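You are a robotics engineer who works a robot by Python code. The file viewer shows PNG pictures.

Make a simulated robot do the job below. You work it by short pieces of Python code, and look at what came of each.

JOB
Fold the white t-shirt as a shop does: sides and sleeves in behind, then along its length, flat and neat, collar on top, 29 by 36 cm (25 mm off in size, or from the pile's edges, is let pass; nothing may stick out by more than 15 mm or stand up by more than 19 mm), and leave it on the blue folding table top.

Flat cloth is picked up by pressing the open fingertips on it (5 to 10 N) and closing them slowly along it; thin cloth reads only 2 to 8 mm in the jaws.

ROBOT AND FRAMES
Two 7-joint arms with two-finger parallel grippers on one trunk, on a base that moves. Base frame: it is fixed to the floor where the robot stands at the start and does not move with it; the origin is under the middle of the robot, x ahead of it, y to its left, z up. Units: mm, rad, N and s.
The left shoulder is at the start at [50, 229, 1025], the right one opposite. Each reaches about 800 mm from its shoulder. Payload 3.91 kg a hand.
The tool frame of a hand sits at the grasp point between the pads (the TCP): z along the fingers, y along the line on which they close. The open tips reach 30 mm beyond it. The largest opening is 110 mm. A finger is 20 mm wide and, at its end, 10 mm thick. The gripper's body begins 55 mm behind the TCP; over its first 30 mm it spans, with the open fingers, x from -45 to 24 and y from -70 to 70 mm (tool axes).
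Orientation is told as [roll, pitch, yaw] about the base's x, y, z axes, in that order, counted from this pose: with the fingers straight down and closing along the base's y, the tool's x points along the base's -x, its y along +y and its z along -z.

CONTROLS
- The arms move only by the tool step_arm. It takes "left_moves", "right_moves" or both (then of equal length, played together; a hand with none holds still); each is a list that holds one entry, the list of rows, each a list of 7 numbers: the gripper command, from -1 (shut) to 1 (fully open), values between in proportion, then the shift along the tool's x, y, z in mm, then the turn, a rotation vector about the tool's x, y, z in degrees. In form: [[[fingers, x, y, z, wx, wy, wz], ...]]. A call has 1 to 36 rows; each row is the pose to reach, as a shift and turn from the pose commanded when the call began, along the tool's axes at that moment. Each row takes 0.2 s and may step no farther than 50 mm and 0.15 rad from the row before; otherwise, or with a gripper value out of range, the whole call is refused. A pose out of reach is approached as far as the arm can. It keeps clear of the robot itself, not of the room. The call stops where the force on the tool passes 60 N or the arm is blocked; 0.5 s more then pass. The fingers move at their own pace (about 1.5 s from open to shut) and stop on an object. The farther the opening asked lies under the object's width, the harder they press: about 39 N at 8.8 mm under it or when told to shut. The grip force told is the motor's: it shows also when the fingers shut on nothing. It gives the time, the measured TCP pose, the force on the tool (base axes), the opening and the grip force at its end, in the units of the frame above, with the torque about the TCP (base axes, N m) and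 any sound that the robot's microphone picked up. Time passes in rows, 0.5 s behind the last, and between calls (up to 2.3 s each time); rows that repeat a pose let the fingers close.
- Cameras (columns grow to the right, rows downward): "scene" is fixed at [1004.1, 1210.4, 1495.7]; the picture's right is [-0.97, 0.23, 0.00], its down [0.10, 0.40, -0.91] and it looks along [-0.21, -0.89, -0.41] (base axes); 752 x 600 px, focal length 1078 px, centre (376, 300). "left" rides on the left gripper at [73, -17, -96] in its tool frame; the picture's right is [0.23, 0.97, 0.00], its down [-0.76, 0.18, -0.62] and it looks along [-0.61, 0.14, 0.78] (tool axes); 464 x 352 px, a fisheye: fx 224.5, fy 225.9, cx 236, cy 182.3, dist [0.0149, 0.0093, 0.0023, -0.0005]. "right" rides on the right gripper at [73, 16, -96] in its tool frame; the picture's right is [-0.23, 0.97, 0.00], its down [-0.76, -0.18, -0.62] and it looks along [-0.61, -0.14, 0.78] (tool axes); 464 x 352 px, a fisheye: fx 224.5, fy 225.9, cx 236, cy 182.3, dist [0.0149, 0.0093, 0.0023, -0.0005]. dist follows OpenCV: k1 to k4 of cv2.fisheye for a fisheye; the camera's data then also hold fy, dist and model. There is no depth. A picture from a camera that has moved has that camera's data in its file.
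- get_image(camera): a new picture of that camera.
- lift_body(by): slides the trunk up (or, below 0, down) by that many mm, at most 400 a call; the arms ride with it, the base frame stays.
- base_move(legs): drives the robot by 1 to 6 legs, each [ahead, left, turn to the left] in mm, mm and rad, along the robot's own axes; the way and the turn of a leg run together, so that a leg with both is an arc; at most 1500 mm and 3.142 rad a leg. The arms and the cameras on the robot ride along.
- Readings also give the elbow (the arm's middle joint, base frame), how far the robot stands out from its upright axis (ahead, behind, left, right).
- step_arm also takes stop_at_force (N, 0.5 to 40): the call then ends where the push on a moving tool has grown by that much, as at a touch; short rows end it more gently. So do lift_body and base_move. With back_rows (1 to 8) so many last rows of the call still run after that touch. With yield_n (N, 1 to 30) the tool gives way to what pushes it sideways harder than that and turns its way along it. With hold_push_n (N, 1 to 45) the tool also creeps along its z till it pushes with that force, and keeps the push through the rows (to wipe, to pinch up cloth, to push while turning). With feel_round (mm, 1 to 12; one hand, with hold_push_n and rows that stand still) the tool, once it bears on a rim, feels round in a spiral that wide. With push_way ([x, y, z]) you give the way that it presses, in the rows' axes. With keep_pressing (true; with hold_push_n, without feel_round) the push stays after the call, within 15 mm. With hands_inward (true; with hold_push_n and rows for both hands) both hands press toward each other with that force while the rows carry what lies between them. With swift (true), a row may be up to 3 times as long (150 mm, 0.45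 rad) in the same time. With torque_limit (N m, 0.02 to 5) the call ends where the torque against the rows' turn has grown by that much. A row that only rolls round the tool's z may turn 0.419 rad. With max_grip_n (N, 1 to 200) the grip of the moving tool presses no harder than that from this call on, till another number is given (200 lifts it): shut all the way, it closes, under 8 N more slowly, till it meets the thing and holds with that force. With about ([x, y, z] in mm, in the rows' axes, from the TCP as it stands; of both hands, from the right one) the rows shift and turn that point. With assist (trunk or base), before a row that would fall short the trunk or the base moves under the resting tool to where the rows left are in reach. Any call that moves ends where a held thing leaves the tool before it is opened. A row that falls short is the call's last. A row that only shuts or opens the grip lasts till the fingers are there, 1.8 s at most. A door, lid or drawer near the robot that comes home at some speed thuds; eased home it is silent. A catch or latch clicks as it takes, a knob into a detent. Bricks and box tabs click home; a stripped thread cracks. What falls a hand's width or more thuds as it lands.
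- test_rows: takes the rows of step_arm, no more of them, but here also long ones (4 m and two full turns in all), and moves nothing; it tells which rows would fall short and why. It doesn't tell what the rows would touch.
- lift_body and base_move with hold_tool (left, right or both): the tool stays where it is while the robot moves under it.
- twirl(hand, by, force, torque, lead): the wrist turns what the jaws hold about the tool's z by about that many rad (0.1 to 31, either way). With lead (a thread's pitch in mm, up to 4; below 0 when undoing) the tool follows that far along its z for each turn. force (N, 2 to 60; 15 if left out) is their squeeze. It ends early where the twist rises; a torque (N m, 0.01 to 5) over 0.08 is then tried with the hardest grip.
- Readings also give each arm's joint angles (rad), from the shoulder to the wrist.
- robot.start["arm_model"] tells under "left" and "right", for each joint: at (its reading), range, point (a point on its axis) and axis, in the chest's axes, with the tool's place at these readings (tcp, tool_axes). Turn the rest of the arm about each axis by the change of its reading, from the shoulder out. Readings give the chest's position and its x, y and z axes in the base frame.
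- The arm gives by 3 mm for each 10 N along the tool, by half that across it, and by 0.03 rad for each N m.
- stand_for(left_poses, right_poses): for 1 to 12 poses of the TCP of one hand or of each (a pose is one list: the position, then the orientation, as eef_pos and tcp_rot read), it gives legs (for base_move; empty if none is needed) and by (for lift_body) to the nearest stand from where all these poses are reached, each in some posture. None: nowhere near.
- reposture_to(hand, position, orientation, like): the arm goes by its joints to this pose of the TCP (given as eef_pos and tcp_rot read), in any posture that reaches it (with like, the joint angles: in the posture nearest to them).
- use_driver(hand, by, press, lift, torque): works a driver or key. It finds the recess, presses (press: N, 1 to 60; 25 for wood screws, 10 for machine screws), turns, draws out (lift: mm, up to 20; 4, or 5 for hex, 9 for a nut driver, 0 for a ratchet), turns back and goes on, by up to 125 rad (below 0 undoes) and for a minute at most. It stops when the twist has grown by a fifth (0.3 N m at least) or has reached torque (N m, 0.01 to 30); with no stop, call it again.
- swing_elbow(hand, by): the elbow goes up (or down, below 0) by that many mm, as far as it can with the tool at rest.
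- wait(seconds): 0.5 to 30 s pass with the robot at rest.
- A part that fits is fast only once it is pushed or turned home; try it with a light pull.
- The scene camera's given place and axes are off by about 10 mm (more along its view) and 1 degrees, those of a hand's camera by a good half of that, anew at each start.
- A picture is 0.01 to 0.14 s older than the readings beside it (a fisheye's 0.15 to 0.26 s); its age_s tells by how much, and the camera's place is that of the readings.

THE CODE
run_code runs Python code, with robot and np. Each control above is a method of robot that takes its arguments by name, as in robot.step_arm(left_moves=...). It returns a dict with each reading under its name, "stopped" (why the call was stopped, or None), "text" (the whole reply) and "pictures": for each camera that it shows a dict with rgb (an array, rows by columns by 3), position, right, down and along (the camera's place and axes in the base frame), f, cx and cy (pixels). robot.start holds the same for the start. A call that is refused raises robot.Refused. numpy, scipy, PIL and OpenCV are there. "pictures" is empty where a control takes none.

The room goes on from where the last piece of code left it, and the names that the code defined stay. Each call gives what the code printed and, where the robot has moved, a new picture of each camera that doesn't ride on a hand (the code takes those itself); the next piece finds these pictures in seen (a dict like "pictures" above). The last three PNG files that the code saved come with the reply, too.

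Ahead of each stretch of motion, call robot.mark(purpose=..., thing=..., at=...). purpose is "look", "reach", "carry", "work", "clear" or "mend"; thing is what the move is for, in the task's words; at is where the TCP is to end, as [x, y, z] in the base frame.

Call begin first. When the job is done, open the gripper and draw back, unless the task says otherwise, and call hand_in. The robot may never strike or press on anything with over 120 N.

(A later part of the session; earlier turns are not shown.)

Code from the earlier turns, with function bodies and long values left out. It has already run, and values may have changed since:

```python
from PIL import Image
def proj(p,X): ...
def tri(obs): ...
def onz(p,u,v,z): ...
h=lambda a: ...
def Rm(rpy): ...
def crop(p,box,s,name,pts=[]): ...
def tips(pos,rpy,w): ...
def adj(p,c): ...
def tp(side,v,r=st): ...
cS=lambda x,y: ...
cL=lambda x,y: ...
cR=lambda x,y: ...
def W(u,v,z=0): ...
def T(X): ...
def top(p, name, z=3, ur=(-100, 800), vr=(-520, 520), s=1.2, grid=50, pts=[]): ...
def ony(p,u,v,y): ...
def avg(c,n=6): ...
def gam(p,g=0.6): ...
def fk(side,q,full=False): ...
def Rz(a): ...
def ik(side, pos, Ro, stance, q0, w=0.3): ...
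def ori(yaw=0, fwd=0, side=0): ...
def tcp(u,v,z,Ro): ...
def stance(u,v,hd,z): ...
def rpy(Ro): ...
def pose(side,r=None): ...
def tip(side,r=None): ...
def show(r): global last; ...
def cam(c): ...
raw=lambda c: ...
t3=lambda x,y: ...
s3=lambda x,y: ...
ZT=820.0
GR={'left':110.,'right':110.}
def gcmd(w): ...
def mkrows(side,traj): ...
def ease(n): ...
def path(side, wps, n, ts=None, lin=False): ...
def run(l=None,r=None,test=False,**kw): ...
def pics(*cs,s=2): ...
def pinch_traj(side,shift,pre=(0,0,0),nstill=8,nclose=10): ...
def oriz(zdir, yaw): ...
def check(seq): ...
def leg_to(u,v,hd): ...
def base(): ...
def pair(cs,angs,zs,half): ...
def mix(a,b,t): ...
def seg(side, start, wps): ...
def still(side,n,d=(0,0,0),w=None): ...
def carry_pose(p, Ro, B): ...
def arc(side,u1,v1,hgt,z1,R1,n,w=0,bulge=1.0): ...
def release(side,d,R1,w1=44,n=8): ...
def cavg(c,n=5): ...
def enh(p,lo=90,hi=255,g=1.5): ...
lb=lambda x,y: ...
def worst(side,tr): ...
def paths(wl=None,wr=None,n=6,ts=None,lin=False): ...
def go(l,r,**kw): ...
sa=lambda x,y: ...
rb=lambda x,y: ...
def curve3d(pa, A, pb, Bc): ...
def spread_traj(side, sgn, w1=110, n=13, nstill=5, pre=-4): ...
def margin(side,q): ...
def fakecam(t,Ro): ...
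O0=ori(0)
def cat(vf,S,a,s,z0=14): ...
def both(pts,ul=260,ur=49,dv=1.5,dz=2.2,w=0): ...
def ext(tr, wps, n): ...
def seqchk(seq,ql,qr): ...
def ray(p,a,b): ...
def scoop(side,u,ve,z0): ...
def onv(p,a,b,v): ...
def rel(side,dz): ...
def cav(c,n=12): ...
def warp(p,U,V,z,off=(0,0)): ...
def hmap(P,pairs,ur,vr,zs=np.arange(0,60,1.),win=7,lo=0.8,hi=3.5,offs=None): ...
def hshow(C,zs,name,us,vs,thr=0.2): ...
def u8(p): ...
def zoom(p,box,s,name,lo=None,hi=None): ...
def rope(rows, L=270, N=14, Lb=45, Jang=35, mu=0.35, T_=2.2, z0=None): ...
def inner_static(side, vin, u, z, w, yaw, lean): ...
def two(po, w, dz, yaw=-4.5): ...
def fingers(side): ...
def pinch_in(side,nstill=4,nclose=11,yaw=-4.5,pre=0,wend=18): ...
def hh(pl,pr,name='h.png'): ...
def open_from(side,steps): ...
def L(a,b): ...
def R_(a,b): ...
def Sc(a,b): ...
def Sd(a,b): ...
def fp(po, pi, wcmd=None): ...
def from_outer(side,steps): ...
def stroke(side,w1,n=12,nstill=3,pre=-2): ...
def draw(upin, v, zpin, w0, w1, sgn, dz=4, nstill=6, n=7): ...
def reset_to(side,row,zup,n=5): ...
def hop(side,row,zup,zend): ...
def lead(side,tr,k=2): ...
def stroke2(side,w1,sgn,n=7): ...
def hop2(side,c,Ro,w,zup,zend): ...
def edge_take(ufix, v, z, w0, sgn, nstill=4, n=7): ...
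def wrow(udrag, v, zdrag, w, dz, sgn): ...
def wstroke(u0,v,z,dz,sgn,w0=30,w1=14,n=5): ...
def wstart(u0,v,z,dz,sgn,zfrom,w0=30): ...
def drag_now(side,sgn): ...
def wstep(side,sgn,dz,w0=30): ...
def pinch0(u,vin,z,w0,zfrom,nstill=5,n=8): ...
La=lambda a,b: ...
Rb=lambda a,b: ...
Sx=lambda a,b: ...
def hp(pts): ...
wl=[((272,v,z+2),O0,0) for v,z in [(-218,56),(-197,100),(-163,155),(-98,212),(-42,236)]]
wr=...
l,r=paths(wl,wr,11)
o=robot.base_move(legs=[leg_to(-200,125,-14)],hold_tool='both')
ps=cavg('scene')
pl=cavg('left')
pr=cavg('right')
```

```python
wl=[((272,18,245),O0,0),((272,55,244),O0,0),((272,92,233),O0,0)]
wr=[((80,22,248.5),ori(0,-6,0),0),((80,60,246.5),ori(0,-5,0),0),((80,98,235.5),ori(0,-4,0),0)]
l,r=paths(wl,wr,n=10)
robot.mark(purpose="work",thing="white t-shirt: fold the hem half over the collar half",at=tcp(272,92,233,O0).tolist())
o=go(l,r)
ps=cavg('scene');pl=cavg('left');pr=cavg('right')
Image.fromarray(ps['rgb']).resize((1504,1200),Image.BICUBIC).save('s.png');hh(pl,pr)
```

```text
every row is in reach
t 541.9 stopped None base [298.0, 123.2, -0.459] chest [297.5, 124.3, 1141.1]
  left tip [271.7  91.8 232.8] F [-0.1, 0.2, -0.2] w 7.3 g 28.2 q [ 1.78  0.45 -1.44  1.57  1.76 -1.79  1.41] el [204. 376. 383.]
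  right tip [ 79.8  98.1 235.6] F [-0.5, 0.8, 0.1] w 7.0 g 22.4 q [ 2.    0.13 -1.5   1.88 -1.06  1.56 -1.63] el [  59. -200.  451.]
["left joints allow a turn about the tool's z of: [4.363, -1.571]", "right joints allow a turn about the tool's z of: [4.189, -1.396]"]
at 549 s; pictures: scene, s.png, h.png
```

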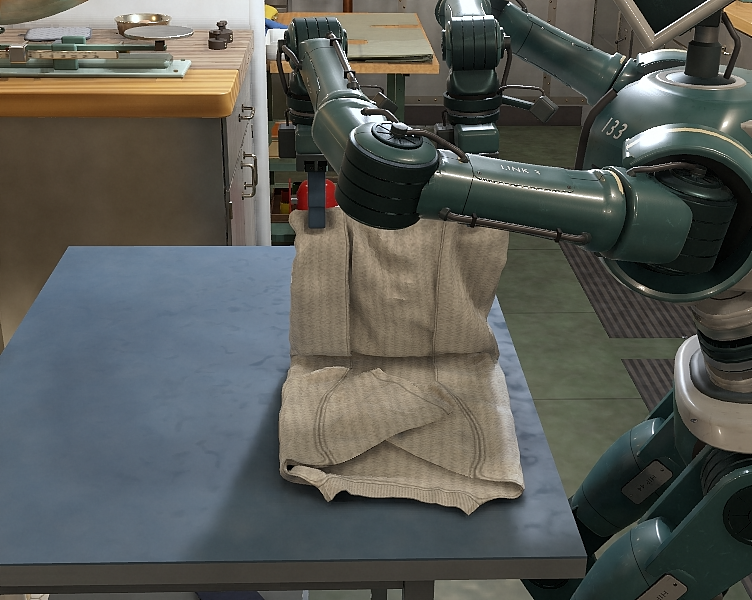

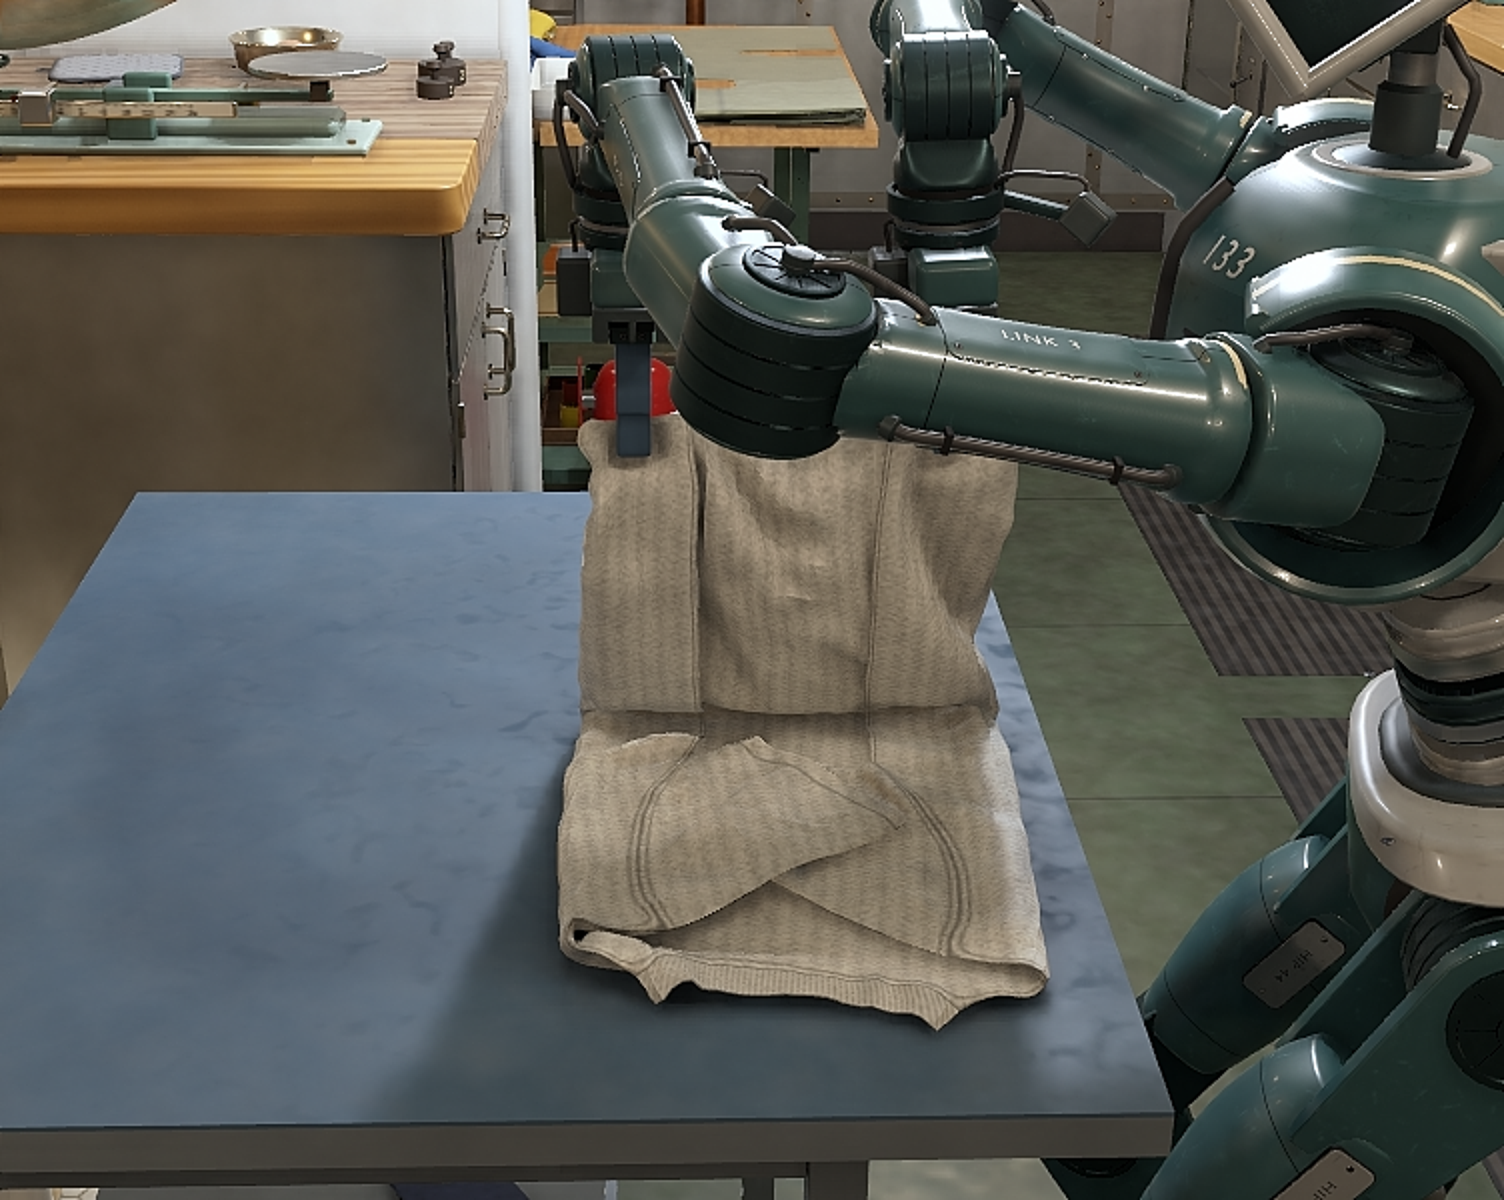

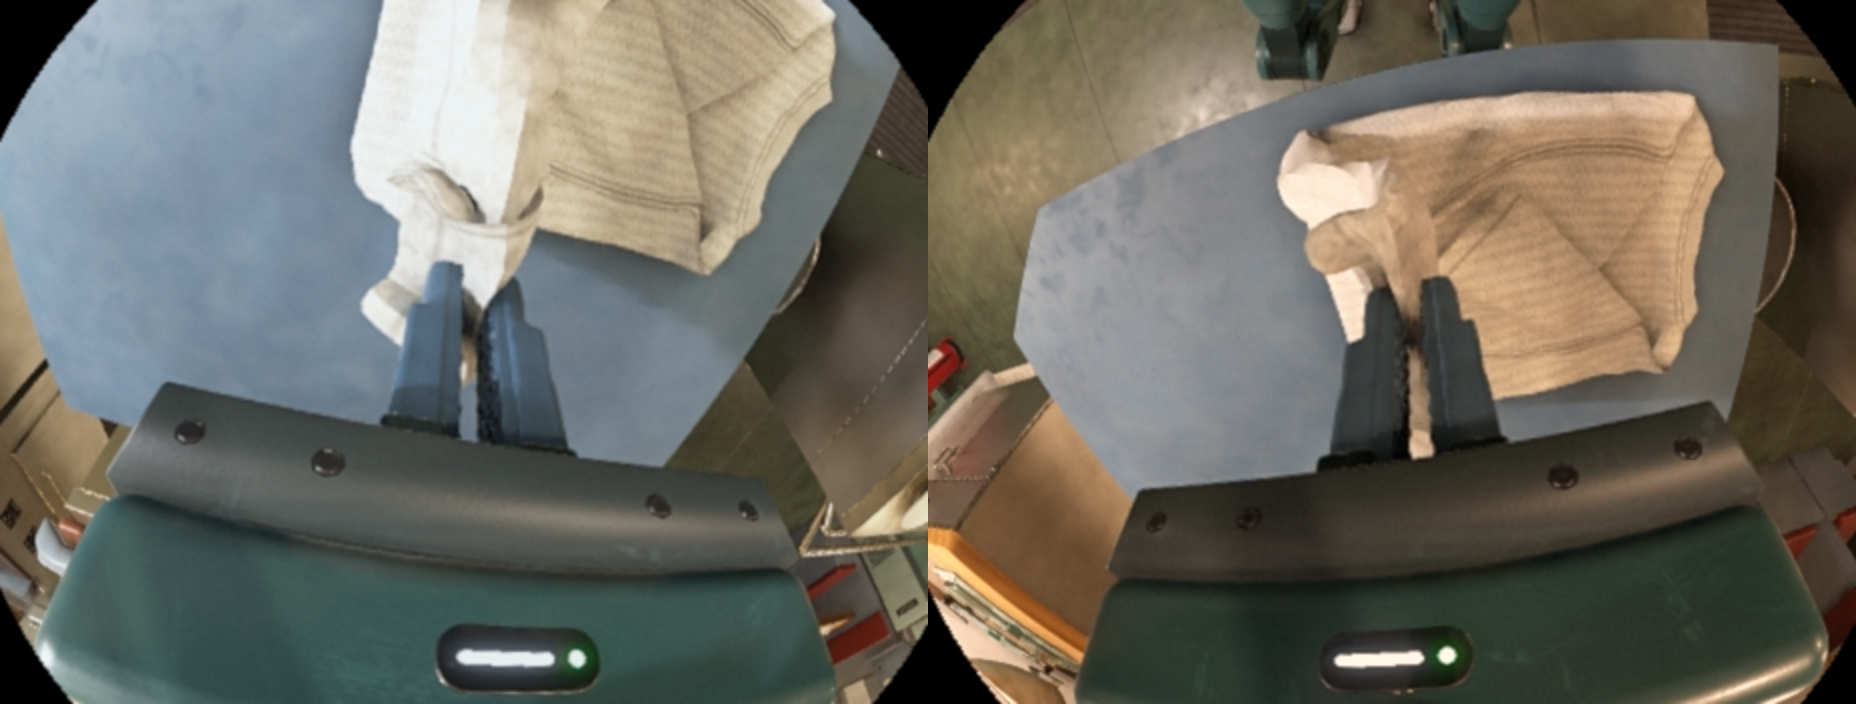

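```python
crop(pr,(150,30,270,150),8,'a.png');crop(pl,(150,20,290,140),8,'b.png')
for z in (5,15,25,40):
    print(z,'R',[T(onz(pr,a,b,ZT+z)).round()[:2] for a,b in [(186,65),(176,88),(183,68)]],'L',[T(onz(pl,a,b,ZT+z)).round()[:2] for a,b in [(177,92),(176,70),(185,20)]])
print([T(onz(ps,a/2,b/2,ZT+8)).round() for a,b in [(582,712),(700,712),(870,712),(997,718),(940,1028),(660,1001)]])
top(pr,'c.png',z=10,ur=(-50,400),vr=(-100,450),s=1.8)
```

```text
5 R [array([24., 22.]), array([56., -5.]), array([28., 16.])] L [array([321.,   5.]), array([284.,  -1.]), array([204.,  -1.])]
15 R [array([24., 25.]), array([55., -2.]), array([27., 19.])] L [array([317.,   7.]), array([282.,   1.]), array([204.,   1.])]
25 R [array([24., 27.]), array([53.,  1.]), array([27., 22.])] L [array([314.,   9.]), array([279.,   3.]), array([204.,   3.])]
40 R [array([23., 31.]), array([52.,  6.]), array([26., 26.])] L [array([309.,  12.]), array([276.,   6.]), array([203.,   6.])]
[array([311.,   4.,   8.]), array([229.,   6.,   8.]), array([112.,   9.,   8.]), array([25., 21.,  8.]), array([107., 382.,   8.]), array([257., 352.,   8.])]
at 549 s; pictures: a.png, b.png, c.png
```

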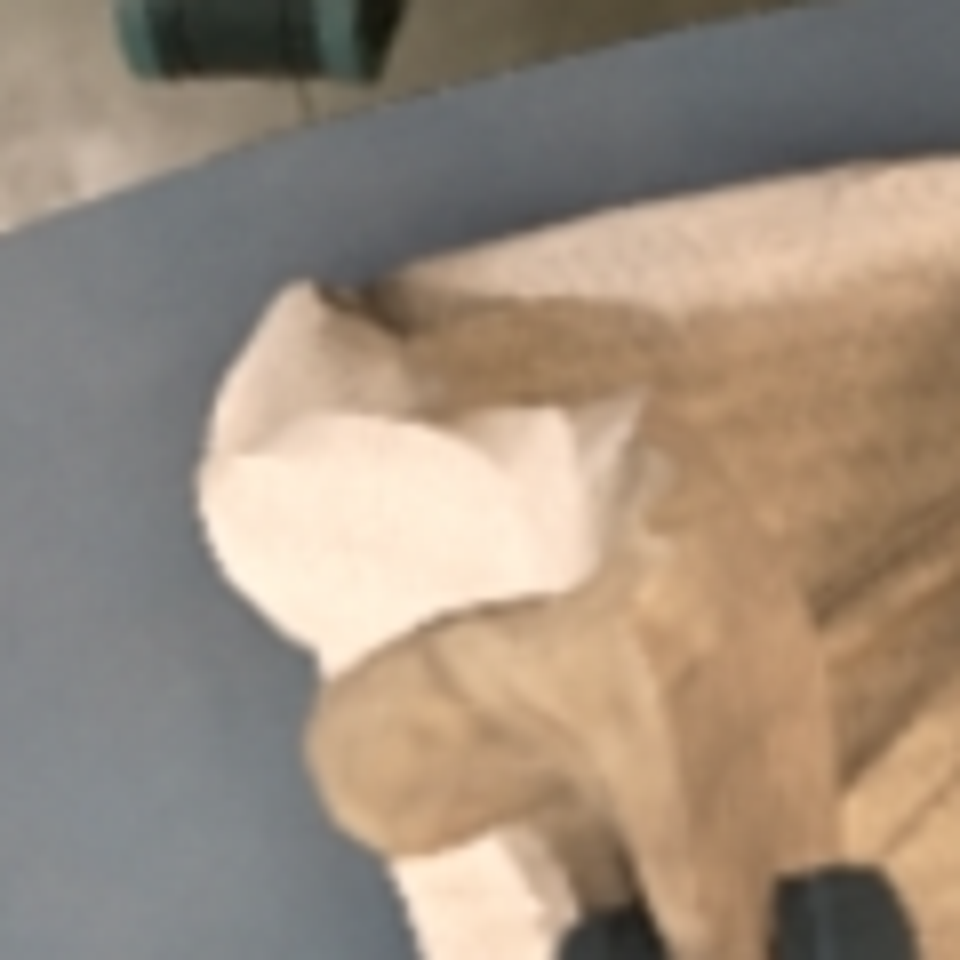

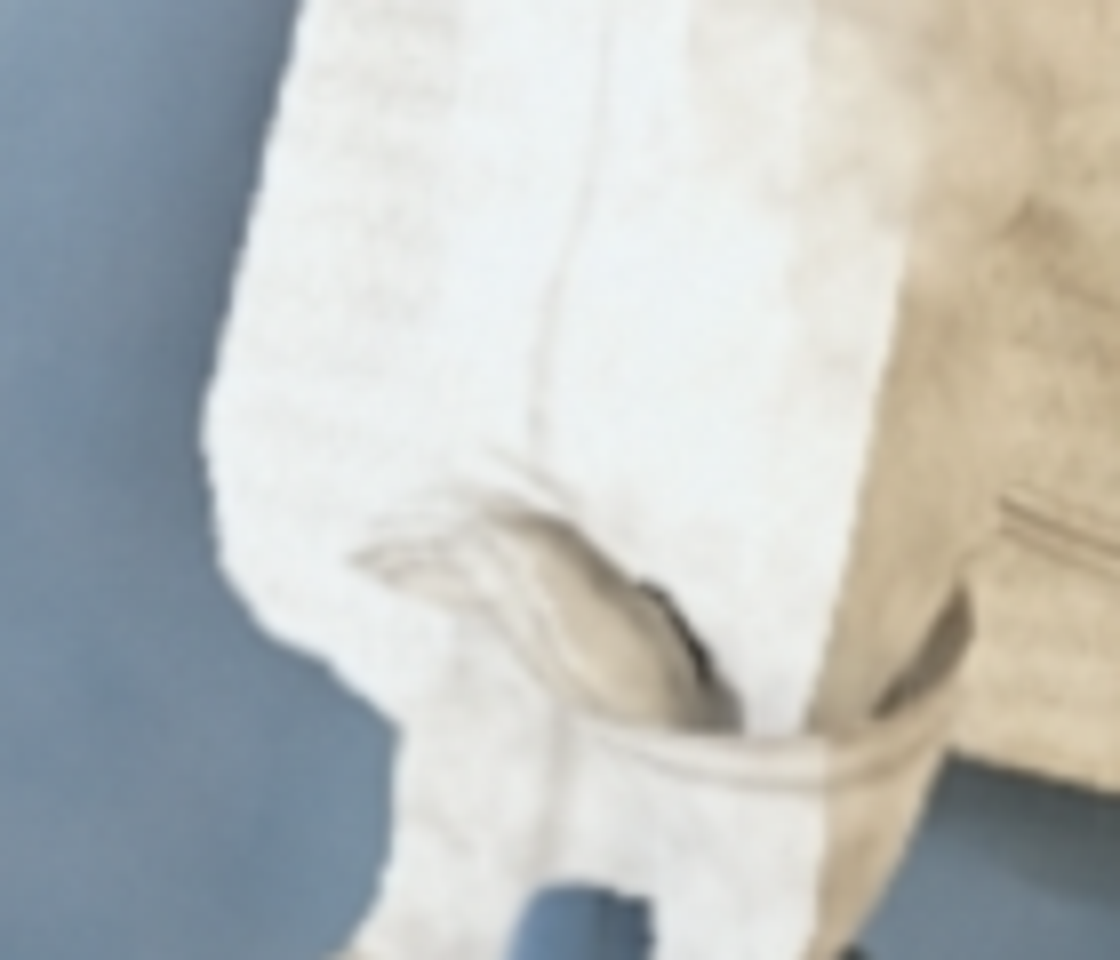

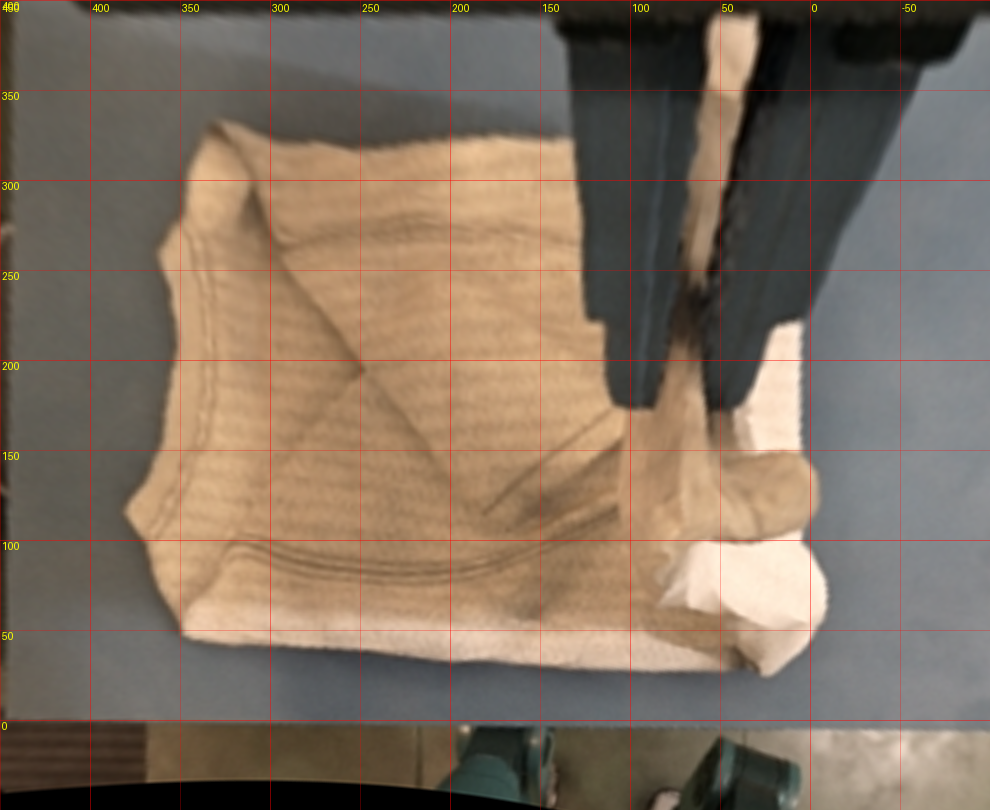

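```python
zoom(ps,(430,220,530,380),7,'a.png')
for a,b in [(997,718),(995,695),(985,665),(975,645),(990,590),(1012,520),(1017,465)]:
    print((a,b),[tuple(onv(ps,a/2,b/2,v)[[0,2]]) for v in (0,25,50,80)])
for a,b in [(188,65.6),(180,77),(175,91),(177.5,87.5),(194,82),(215,91),(221,81),(230,79),(200,71),(201,81)]:
    print((a,b),[tuple(T(onz(pr,a,b,ZT+z)).round()[:2]) for z in (10,40,70,100,140,180)])
```

```text
(997, 718) [(np.float64(21.4), np.float64(-2.6)), (np.float64(25.7), np.float64(10.2)), (np.float64(29.9), np.float64(23.0)), (np.float64(35.0), np.float64(38.5))]
(995, 695) [(np.float64(23.7), np.float64(15.4)), (np.float64(28.0), np.float64(27.9)), (np.float64(32.2), np.float64(40.4)), (np.float64(37.2), np.float64(55.4))]
(985, 665) [(np.float64(31.9), np.float64(38.6)), (np.float64(36.0), np.float64(50.7)), (np.float64(40.0), np.float64(62.8)), (np.float64(44.9), np.float64(77.3))]
(975, 645) [(np.float64(39.6), np.float64(54.0)), (np.float64(43.5), np.float64(65.8)), (np.float64(47.5), np.float64(77.6)), (np.float64(52.2), np.float64(91.7))]
(990, 590) [(np.float64(31.3), np.float64(95.3)), (np.float64(35.4), np.float64(106.3)), (np.float64(39.5), np.float64(117.3)), (np.float64(44.4), np.float64(130.5))]
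(1012, 520) [(np.float64(19.1), np.float64(146.5)), (np.float64(23.4), np.float64(156.6)), (np.float64(27.7), np.float64(166.6)), (np.float64(32.9), np.float64(178.7))]
(1017, 465) [(np.float64(17.9), np.float64(185.8)), (np.float64(22.3), np.float64(195.2)), (np.float64(26.6), np.float64(204.5)), (np.float64(31.8), np.float64(215.7))]
(188, 65.6) [(np.float64(26.0), np.float64(26.0)), (np.float64(25.0), np.float64(34.0)), (np.float64(23.0), np.float64(41.0)), (np.float64(22.0), np.float64(48.0)), (np.float64(20.0), np.float64(58.0)), (np.float64(19.0), np.float64(67.0))]
(180, 77) [(np.float64(40.0), np.float64(9.0)), (np.float64(37.0), np.float64(17.0)), (np.float64(35.0), np.float64(26.0)), (np.float64(33.0), np.float64(35.0)), (np.float64(29.0), np.float64(46.0)), (np.float64(26.0), np.float64(58.0))]
(175, 91) [(np.float64(60.0), np.float64(-7.0)), (np.float64(55.0), np.float64(3.0)), (np.float64(51.0), np.float64(13.0)), (np.float64(47.0), np.float64(23.0)), (np.float64(42.0), np.float64(36.0)), (np.float64(36.0), np.float64(50.0))]
(177.5, 87.5) [(np.float64(55.0), np.float64(-1.0)), (np.float64(51.0), np.float64(9.0)), (np.float64(48.0), np.float64(18.0)), (np.float64(44.0), np.float64(27.0)), (np.float64(39.0), np.float64(40.0)), (np.float64(34.0), np.float64(53.0))]
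(194, 82) [(np.float64(54.0), np.float64(28.0)), (np.float64(51.0), np.float64(35.0)), (np.float64(47.0), np.float64(42.0)), (np.float64(43.0), np.float64(49.0)), (np.float64(38.0), np.float64(59.0)), (np.float64(34.0), np.float64(68.0))]
(215, 91) [(np.float64(78.0), np.float64(56.0)), (np.float64(72.0), np.float64(61.0)), (np.float64(66.0), np.float64(66.0)), (np.float64(61.0), np.float64(70.0)), (np.float64(53.0), np.float64(77.0)), (np.float64(46.0), np.float64(83.0))]
(221, 81) [(np.float64(64.0), np.float64(70.0)), (np.float64(60.0), np.float64(73.0)), (np.float64(55.0), np.float64(77.0)), (np.float64(51.0), np.float64(81.0)), (np.float64(45.0), np.float64(85.0)), (np.float64(39.0), np.float64(90.0))]
(230, 79) [(np.float64(65.0), np.float64(84.0)), (np.float64(60.0), np.float64(87.0)), (np.float64(55.0), np.float64(89.0)), (np.float64(51.0), np.float64(91.0)), (np.float64(45.0), np.float64(95.0)), (np.float64(39.0), np.float64(98.0))]
(200, 71) [(np.float64(40.0), np.float64(42.0)), (np.float64(37.0), np.float64(48.0)), (np.float64(35.0), np.float64(54.0)), (np.float64(33.0), np.float64(60.0)), (np.float64(29.0), np.float64(68.0)), (np.float64(26.0), np.float64(75.0))]
(201, 81) [(np.float64(56.0), np.float64(39.0)), (np.float64(52.0), np.float64(45.0)), (np.float64(48.0), np.float64(51.0)), (np.float64(45.0), np.float64(58.0)), (np.float64(39.0), np.float64(66.0)), (np.float64(34.0), np.float64(74.0))]
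at 549 s; pictures: a.png
```

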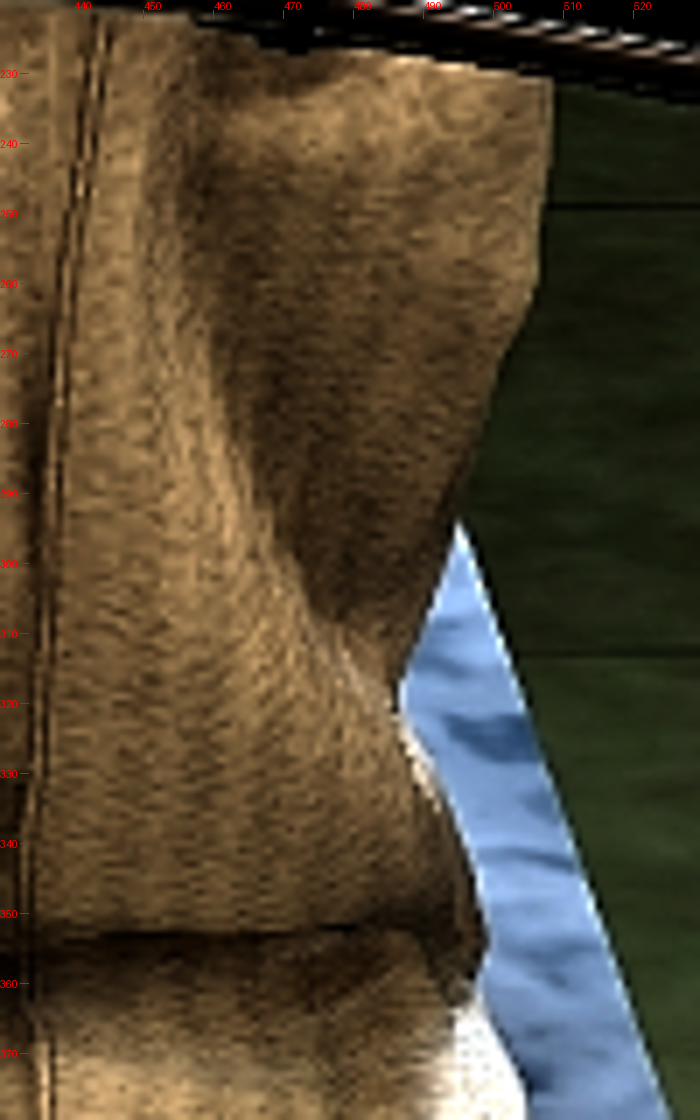

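```python
robot.mark(purpose="work",thing="white t-shirt: fold the hem half over the collar half",at=tcp(272,228,34,O0).tolist())
o=robot.base_move(legs=[leg_to(-205,300,-14)],hold_tool='both');show(o);print(base())
wl=[((272,132,209),O0,0),((272,174,171),O0,0),((272,201,132),O0,0)]
wr=[((80,140,213),ori(0,-3,0),0),((80,183,174),ori(0,-2,0),0),((80,212,133),ori(0,-1,0),0)]
l,r=paths(wl,wr,n=10)
o=go(l,r)
ps=cavg('scene');pl=cavg('left');pr=cavg('right')
Image.fromarray(ps['rgb']).resize((1504,1200),Image.BICUBIC).save('s.png');hh(pl,pr)
```

```text
t 553.8 stopped None base [337.2, 299.6, -0.464] chest [334.3, 300.9, 1140.7]
  left tip [273.2  94.2 233. ] F [0.0, 0.4, -0.1] w 7.3 g 28.2 q [ 1.8  -0.18 -1.47  0.82  1.7  -1.77  1.27] el [166. 369. 392.]
  right tip [ 81.2 100.  235.2] F [-0.5, 1.0, 0.0] w 7.0 g 22.1 q [ 1.95  0.71 -1.52  2.1  -1.1   1.7  -1.96] el [ -33. -168.  414.]
[-200.8  302.   -14.2]
every row is in reach
t 556.6 stopped None base [337.2, 299.7, -0.464] chest [334.1, 301.0, 1140.1]
  left tip [271.5 200.8 132. ] F [-0.2, 0.3, -0.2] w 7.3 g 28.2 q [ 1.62  0.25 -1.54  1.44  1.61 -1.62  1.44] el [210. 495. 336.]
  right tip [ 79.7 212.5 132.4] F [-0.6, 0.7, -0.1] w 7.0 g 21.7 q [ 1.81  0.34 -1.67  2.13 -1.37  1.44 -1.62] el [ 50. -84. 389.]
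["left joints allow a turn about the tool's z of: [4.363, -1.571]", "right joints allow a turn about the tool's z of: [5.411, -1.396]"]
at 557 s; pictures: scene, s.png, h.png
```

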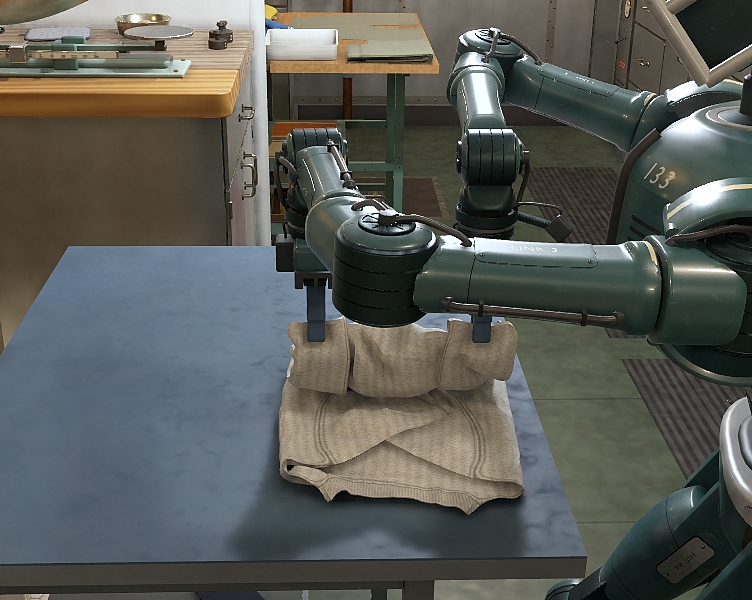

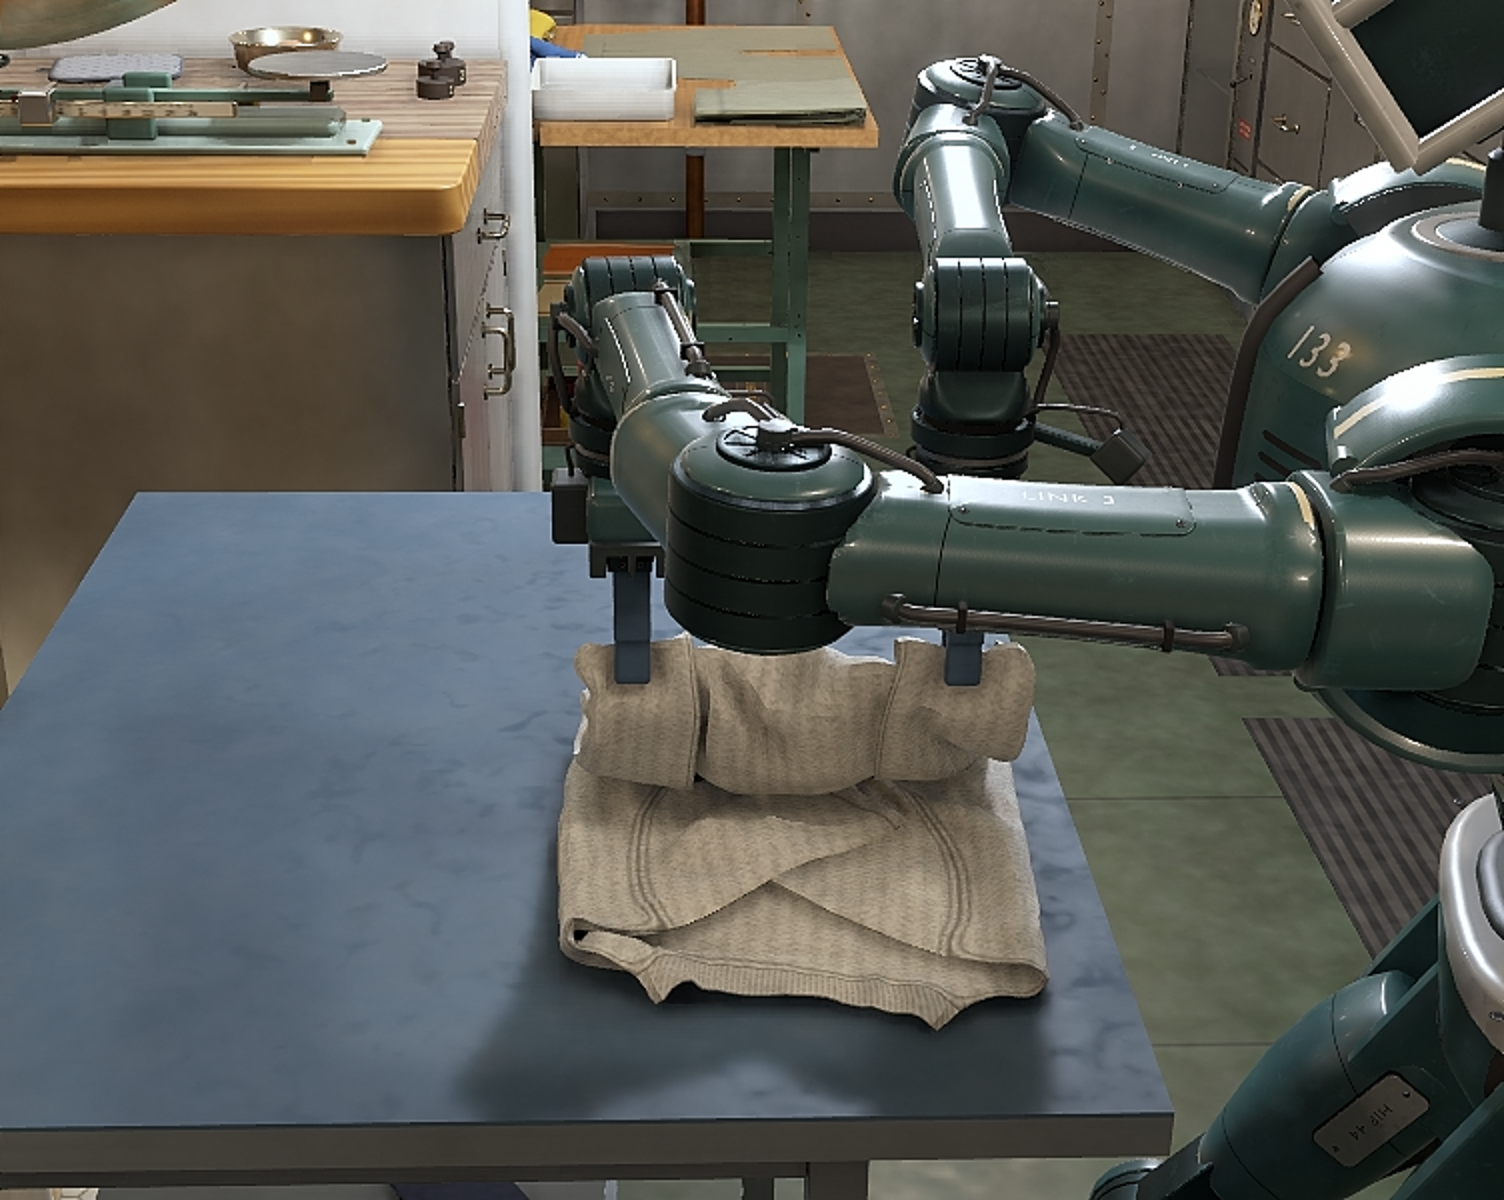

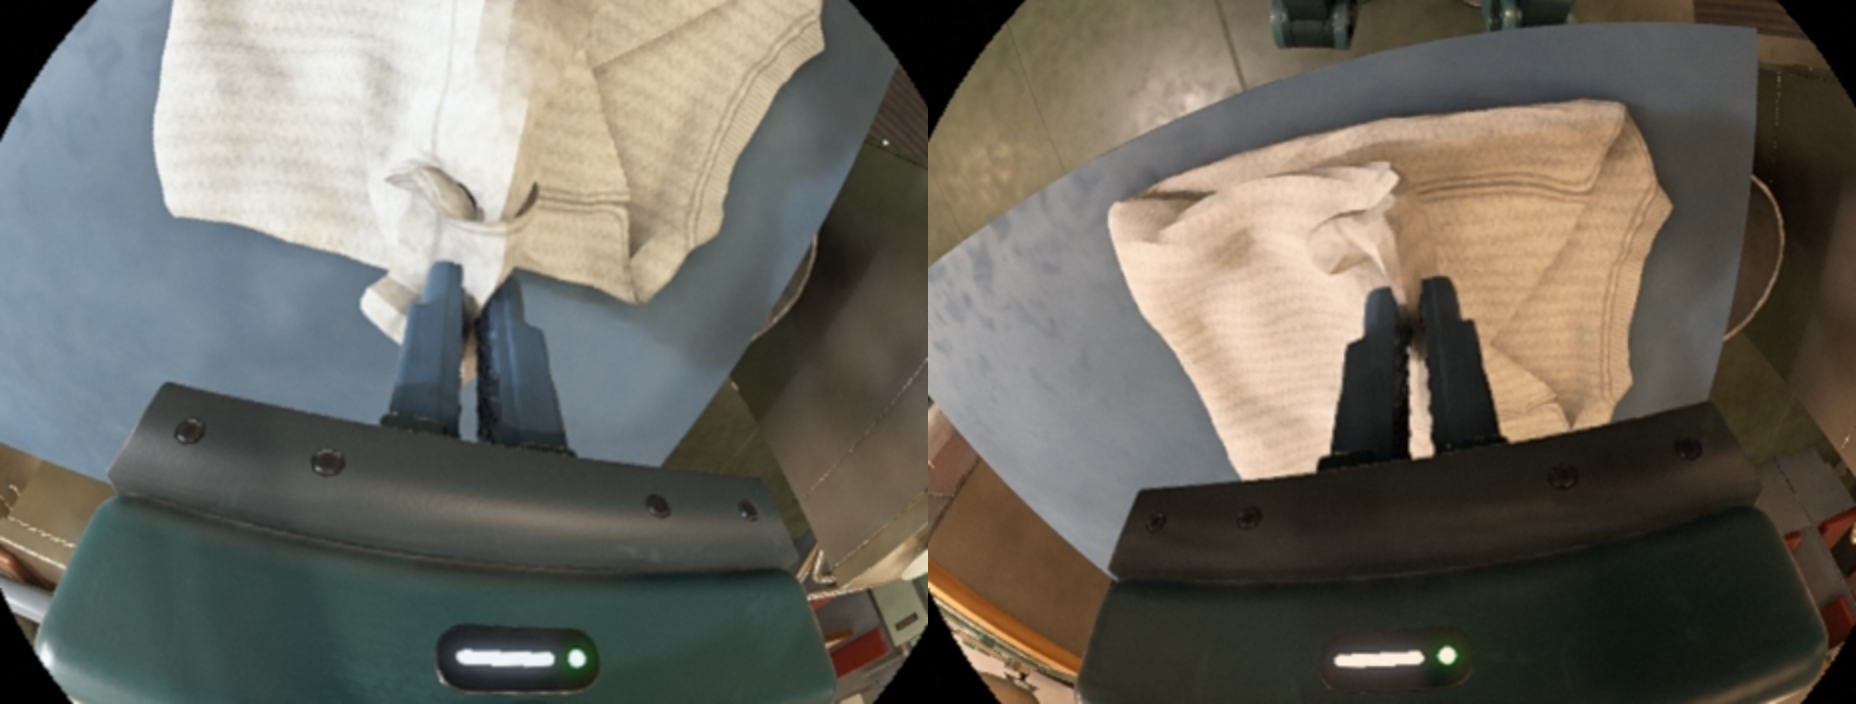

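```python
crop(pr,(80,60,250,190),7,'a.png')
top(pr,'b.png',z=12,ur=(-30,380),vr=(-60,420),s=2);top(pl,'c.png',z=12,ur=(-30,380),vr=(-60,420),s=2)
```

```text
at 557 s; pictures: a.png, b.png, c.png
```

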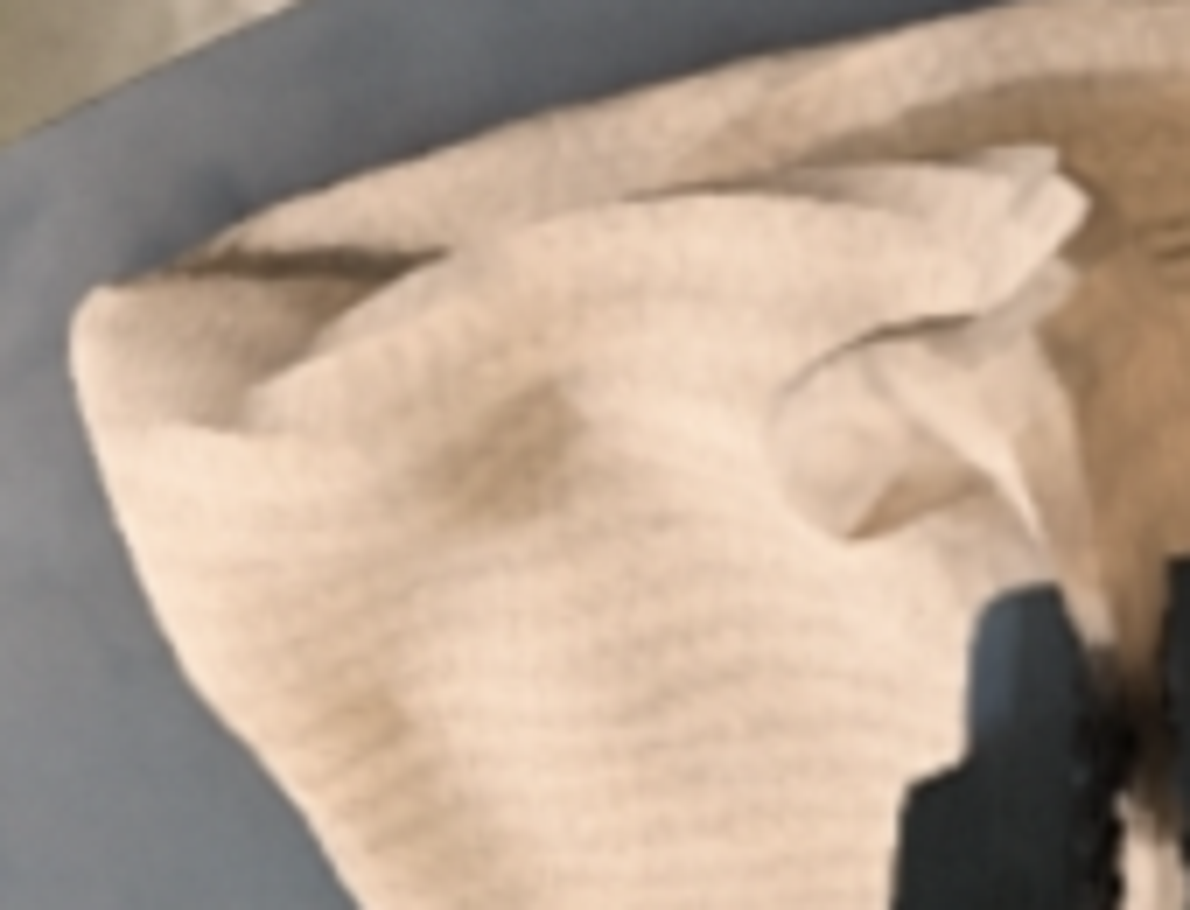

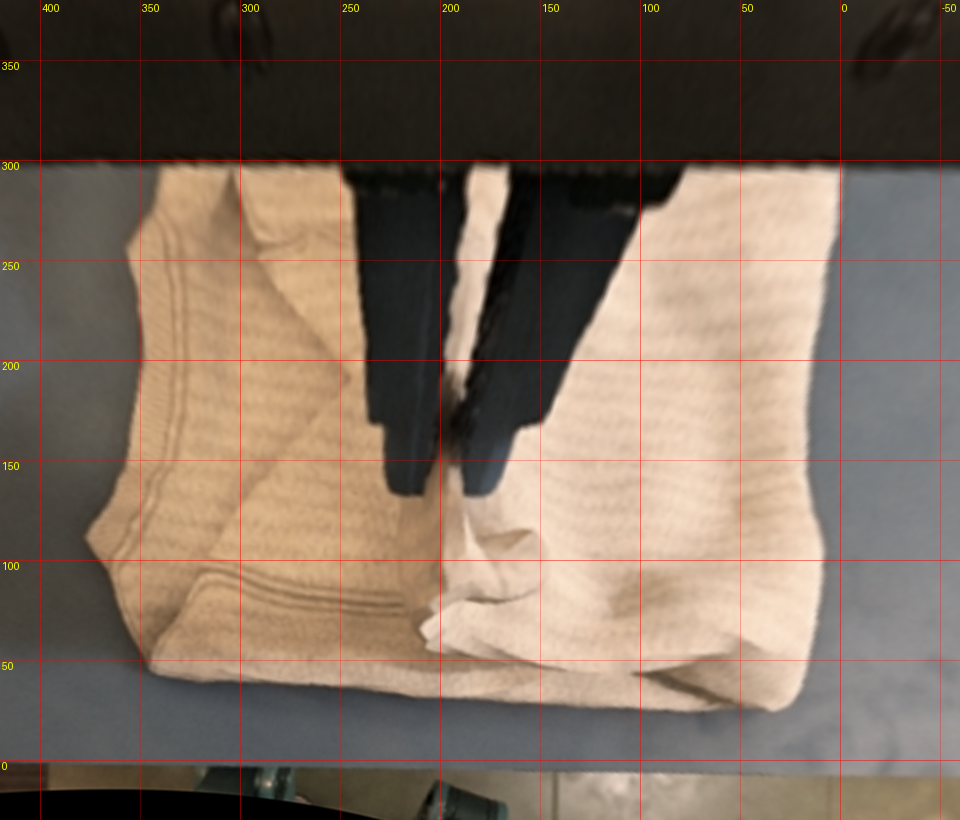

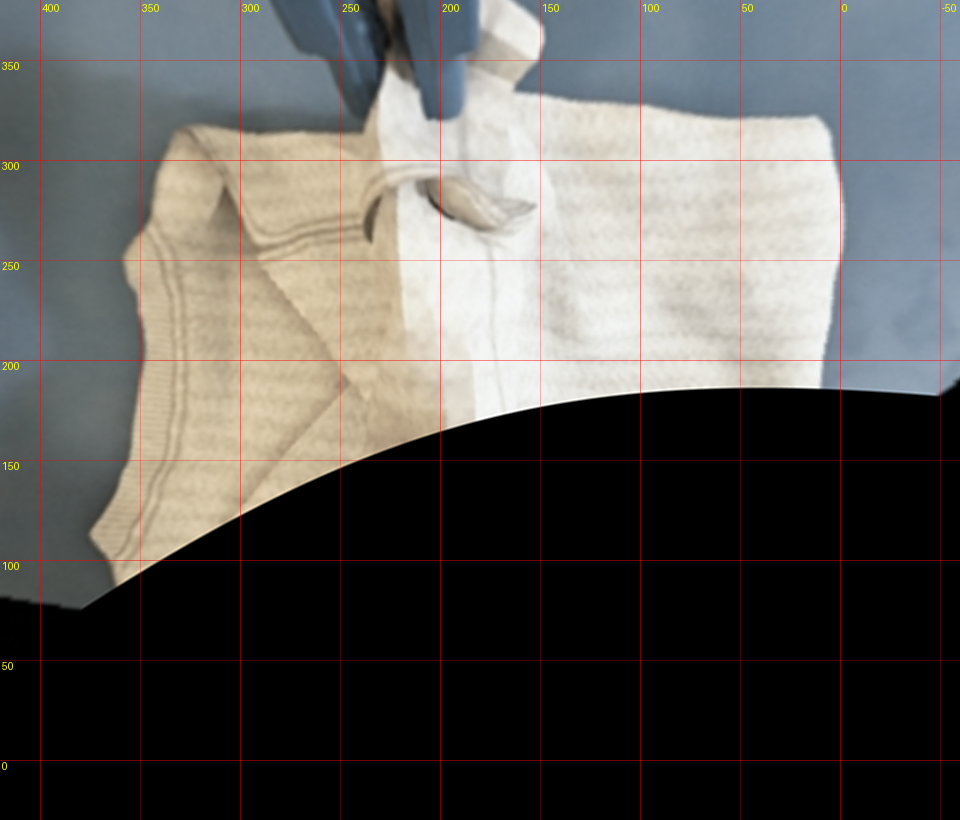

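```python
wl=[((272,219,87),O0,0),((272,230,35),O0,0)]
wr=[((79,233,86),ori(-2,0,0),0),((79,245,31),ori(-4,0,0),0)]
l,r=paths(wl,wr,n=7)
o=go(l,r)
ps=cavg('scene');pl=cavg('left');pr=cavg('right')
Image.fromarray(ps['rgb']).resize((1504,1200),Image.BICUBIC).save('s.png');hh(pl,pr);crop(ps,(260,330,550,530),5,'a.png')
```

```text
every row is in reach
t 558.6 stopped None base [337.2, 299.7, -0.464] chest [334.0, 301.1, 1140.2]
  left tip [272.4 230.6  35.1] F [0.0, 0.6, 0.9] w 7.3 g 28.1 q [ 1.47  0.34 -1.64  1.51  1.48 -1.46  1.42] el [209. 523. 289.]
  right tip [ 78.9 244.8  31.9] F [-0.2, 1.0, 0.7] w 7.0 g 21.5 q [ 1.64  0.18 -1.87  2.07 -1.64  1.29 -1.44] el [ 78. -44. 337.]
["left joints allow a turn about the tool's z of: [4.363, -1.571]", "right joints allow a turn about the tool's z of: [4.538, -1.571]"]
at 559 s; pictures: scene, s.png, h.png, a.png
```

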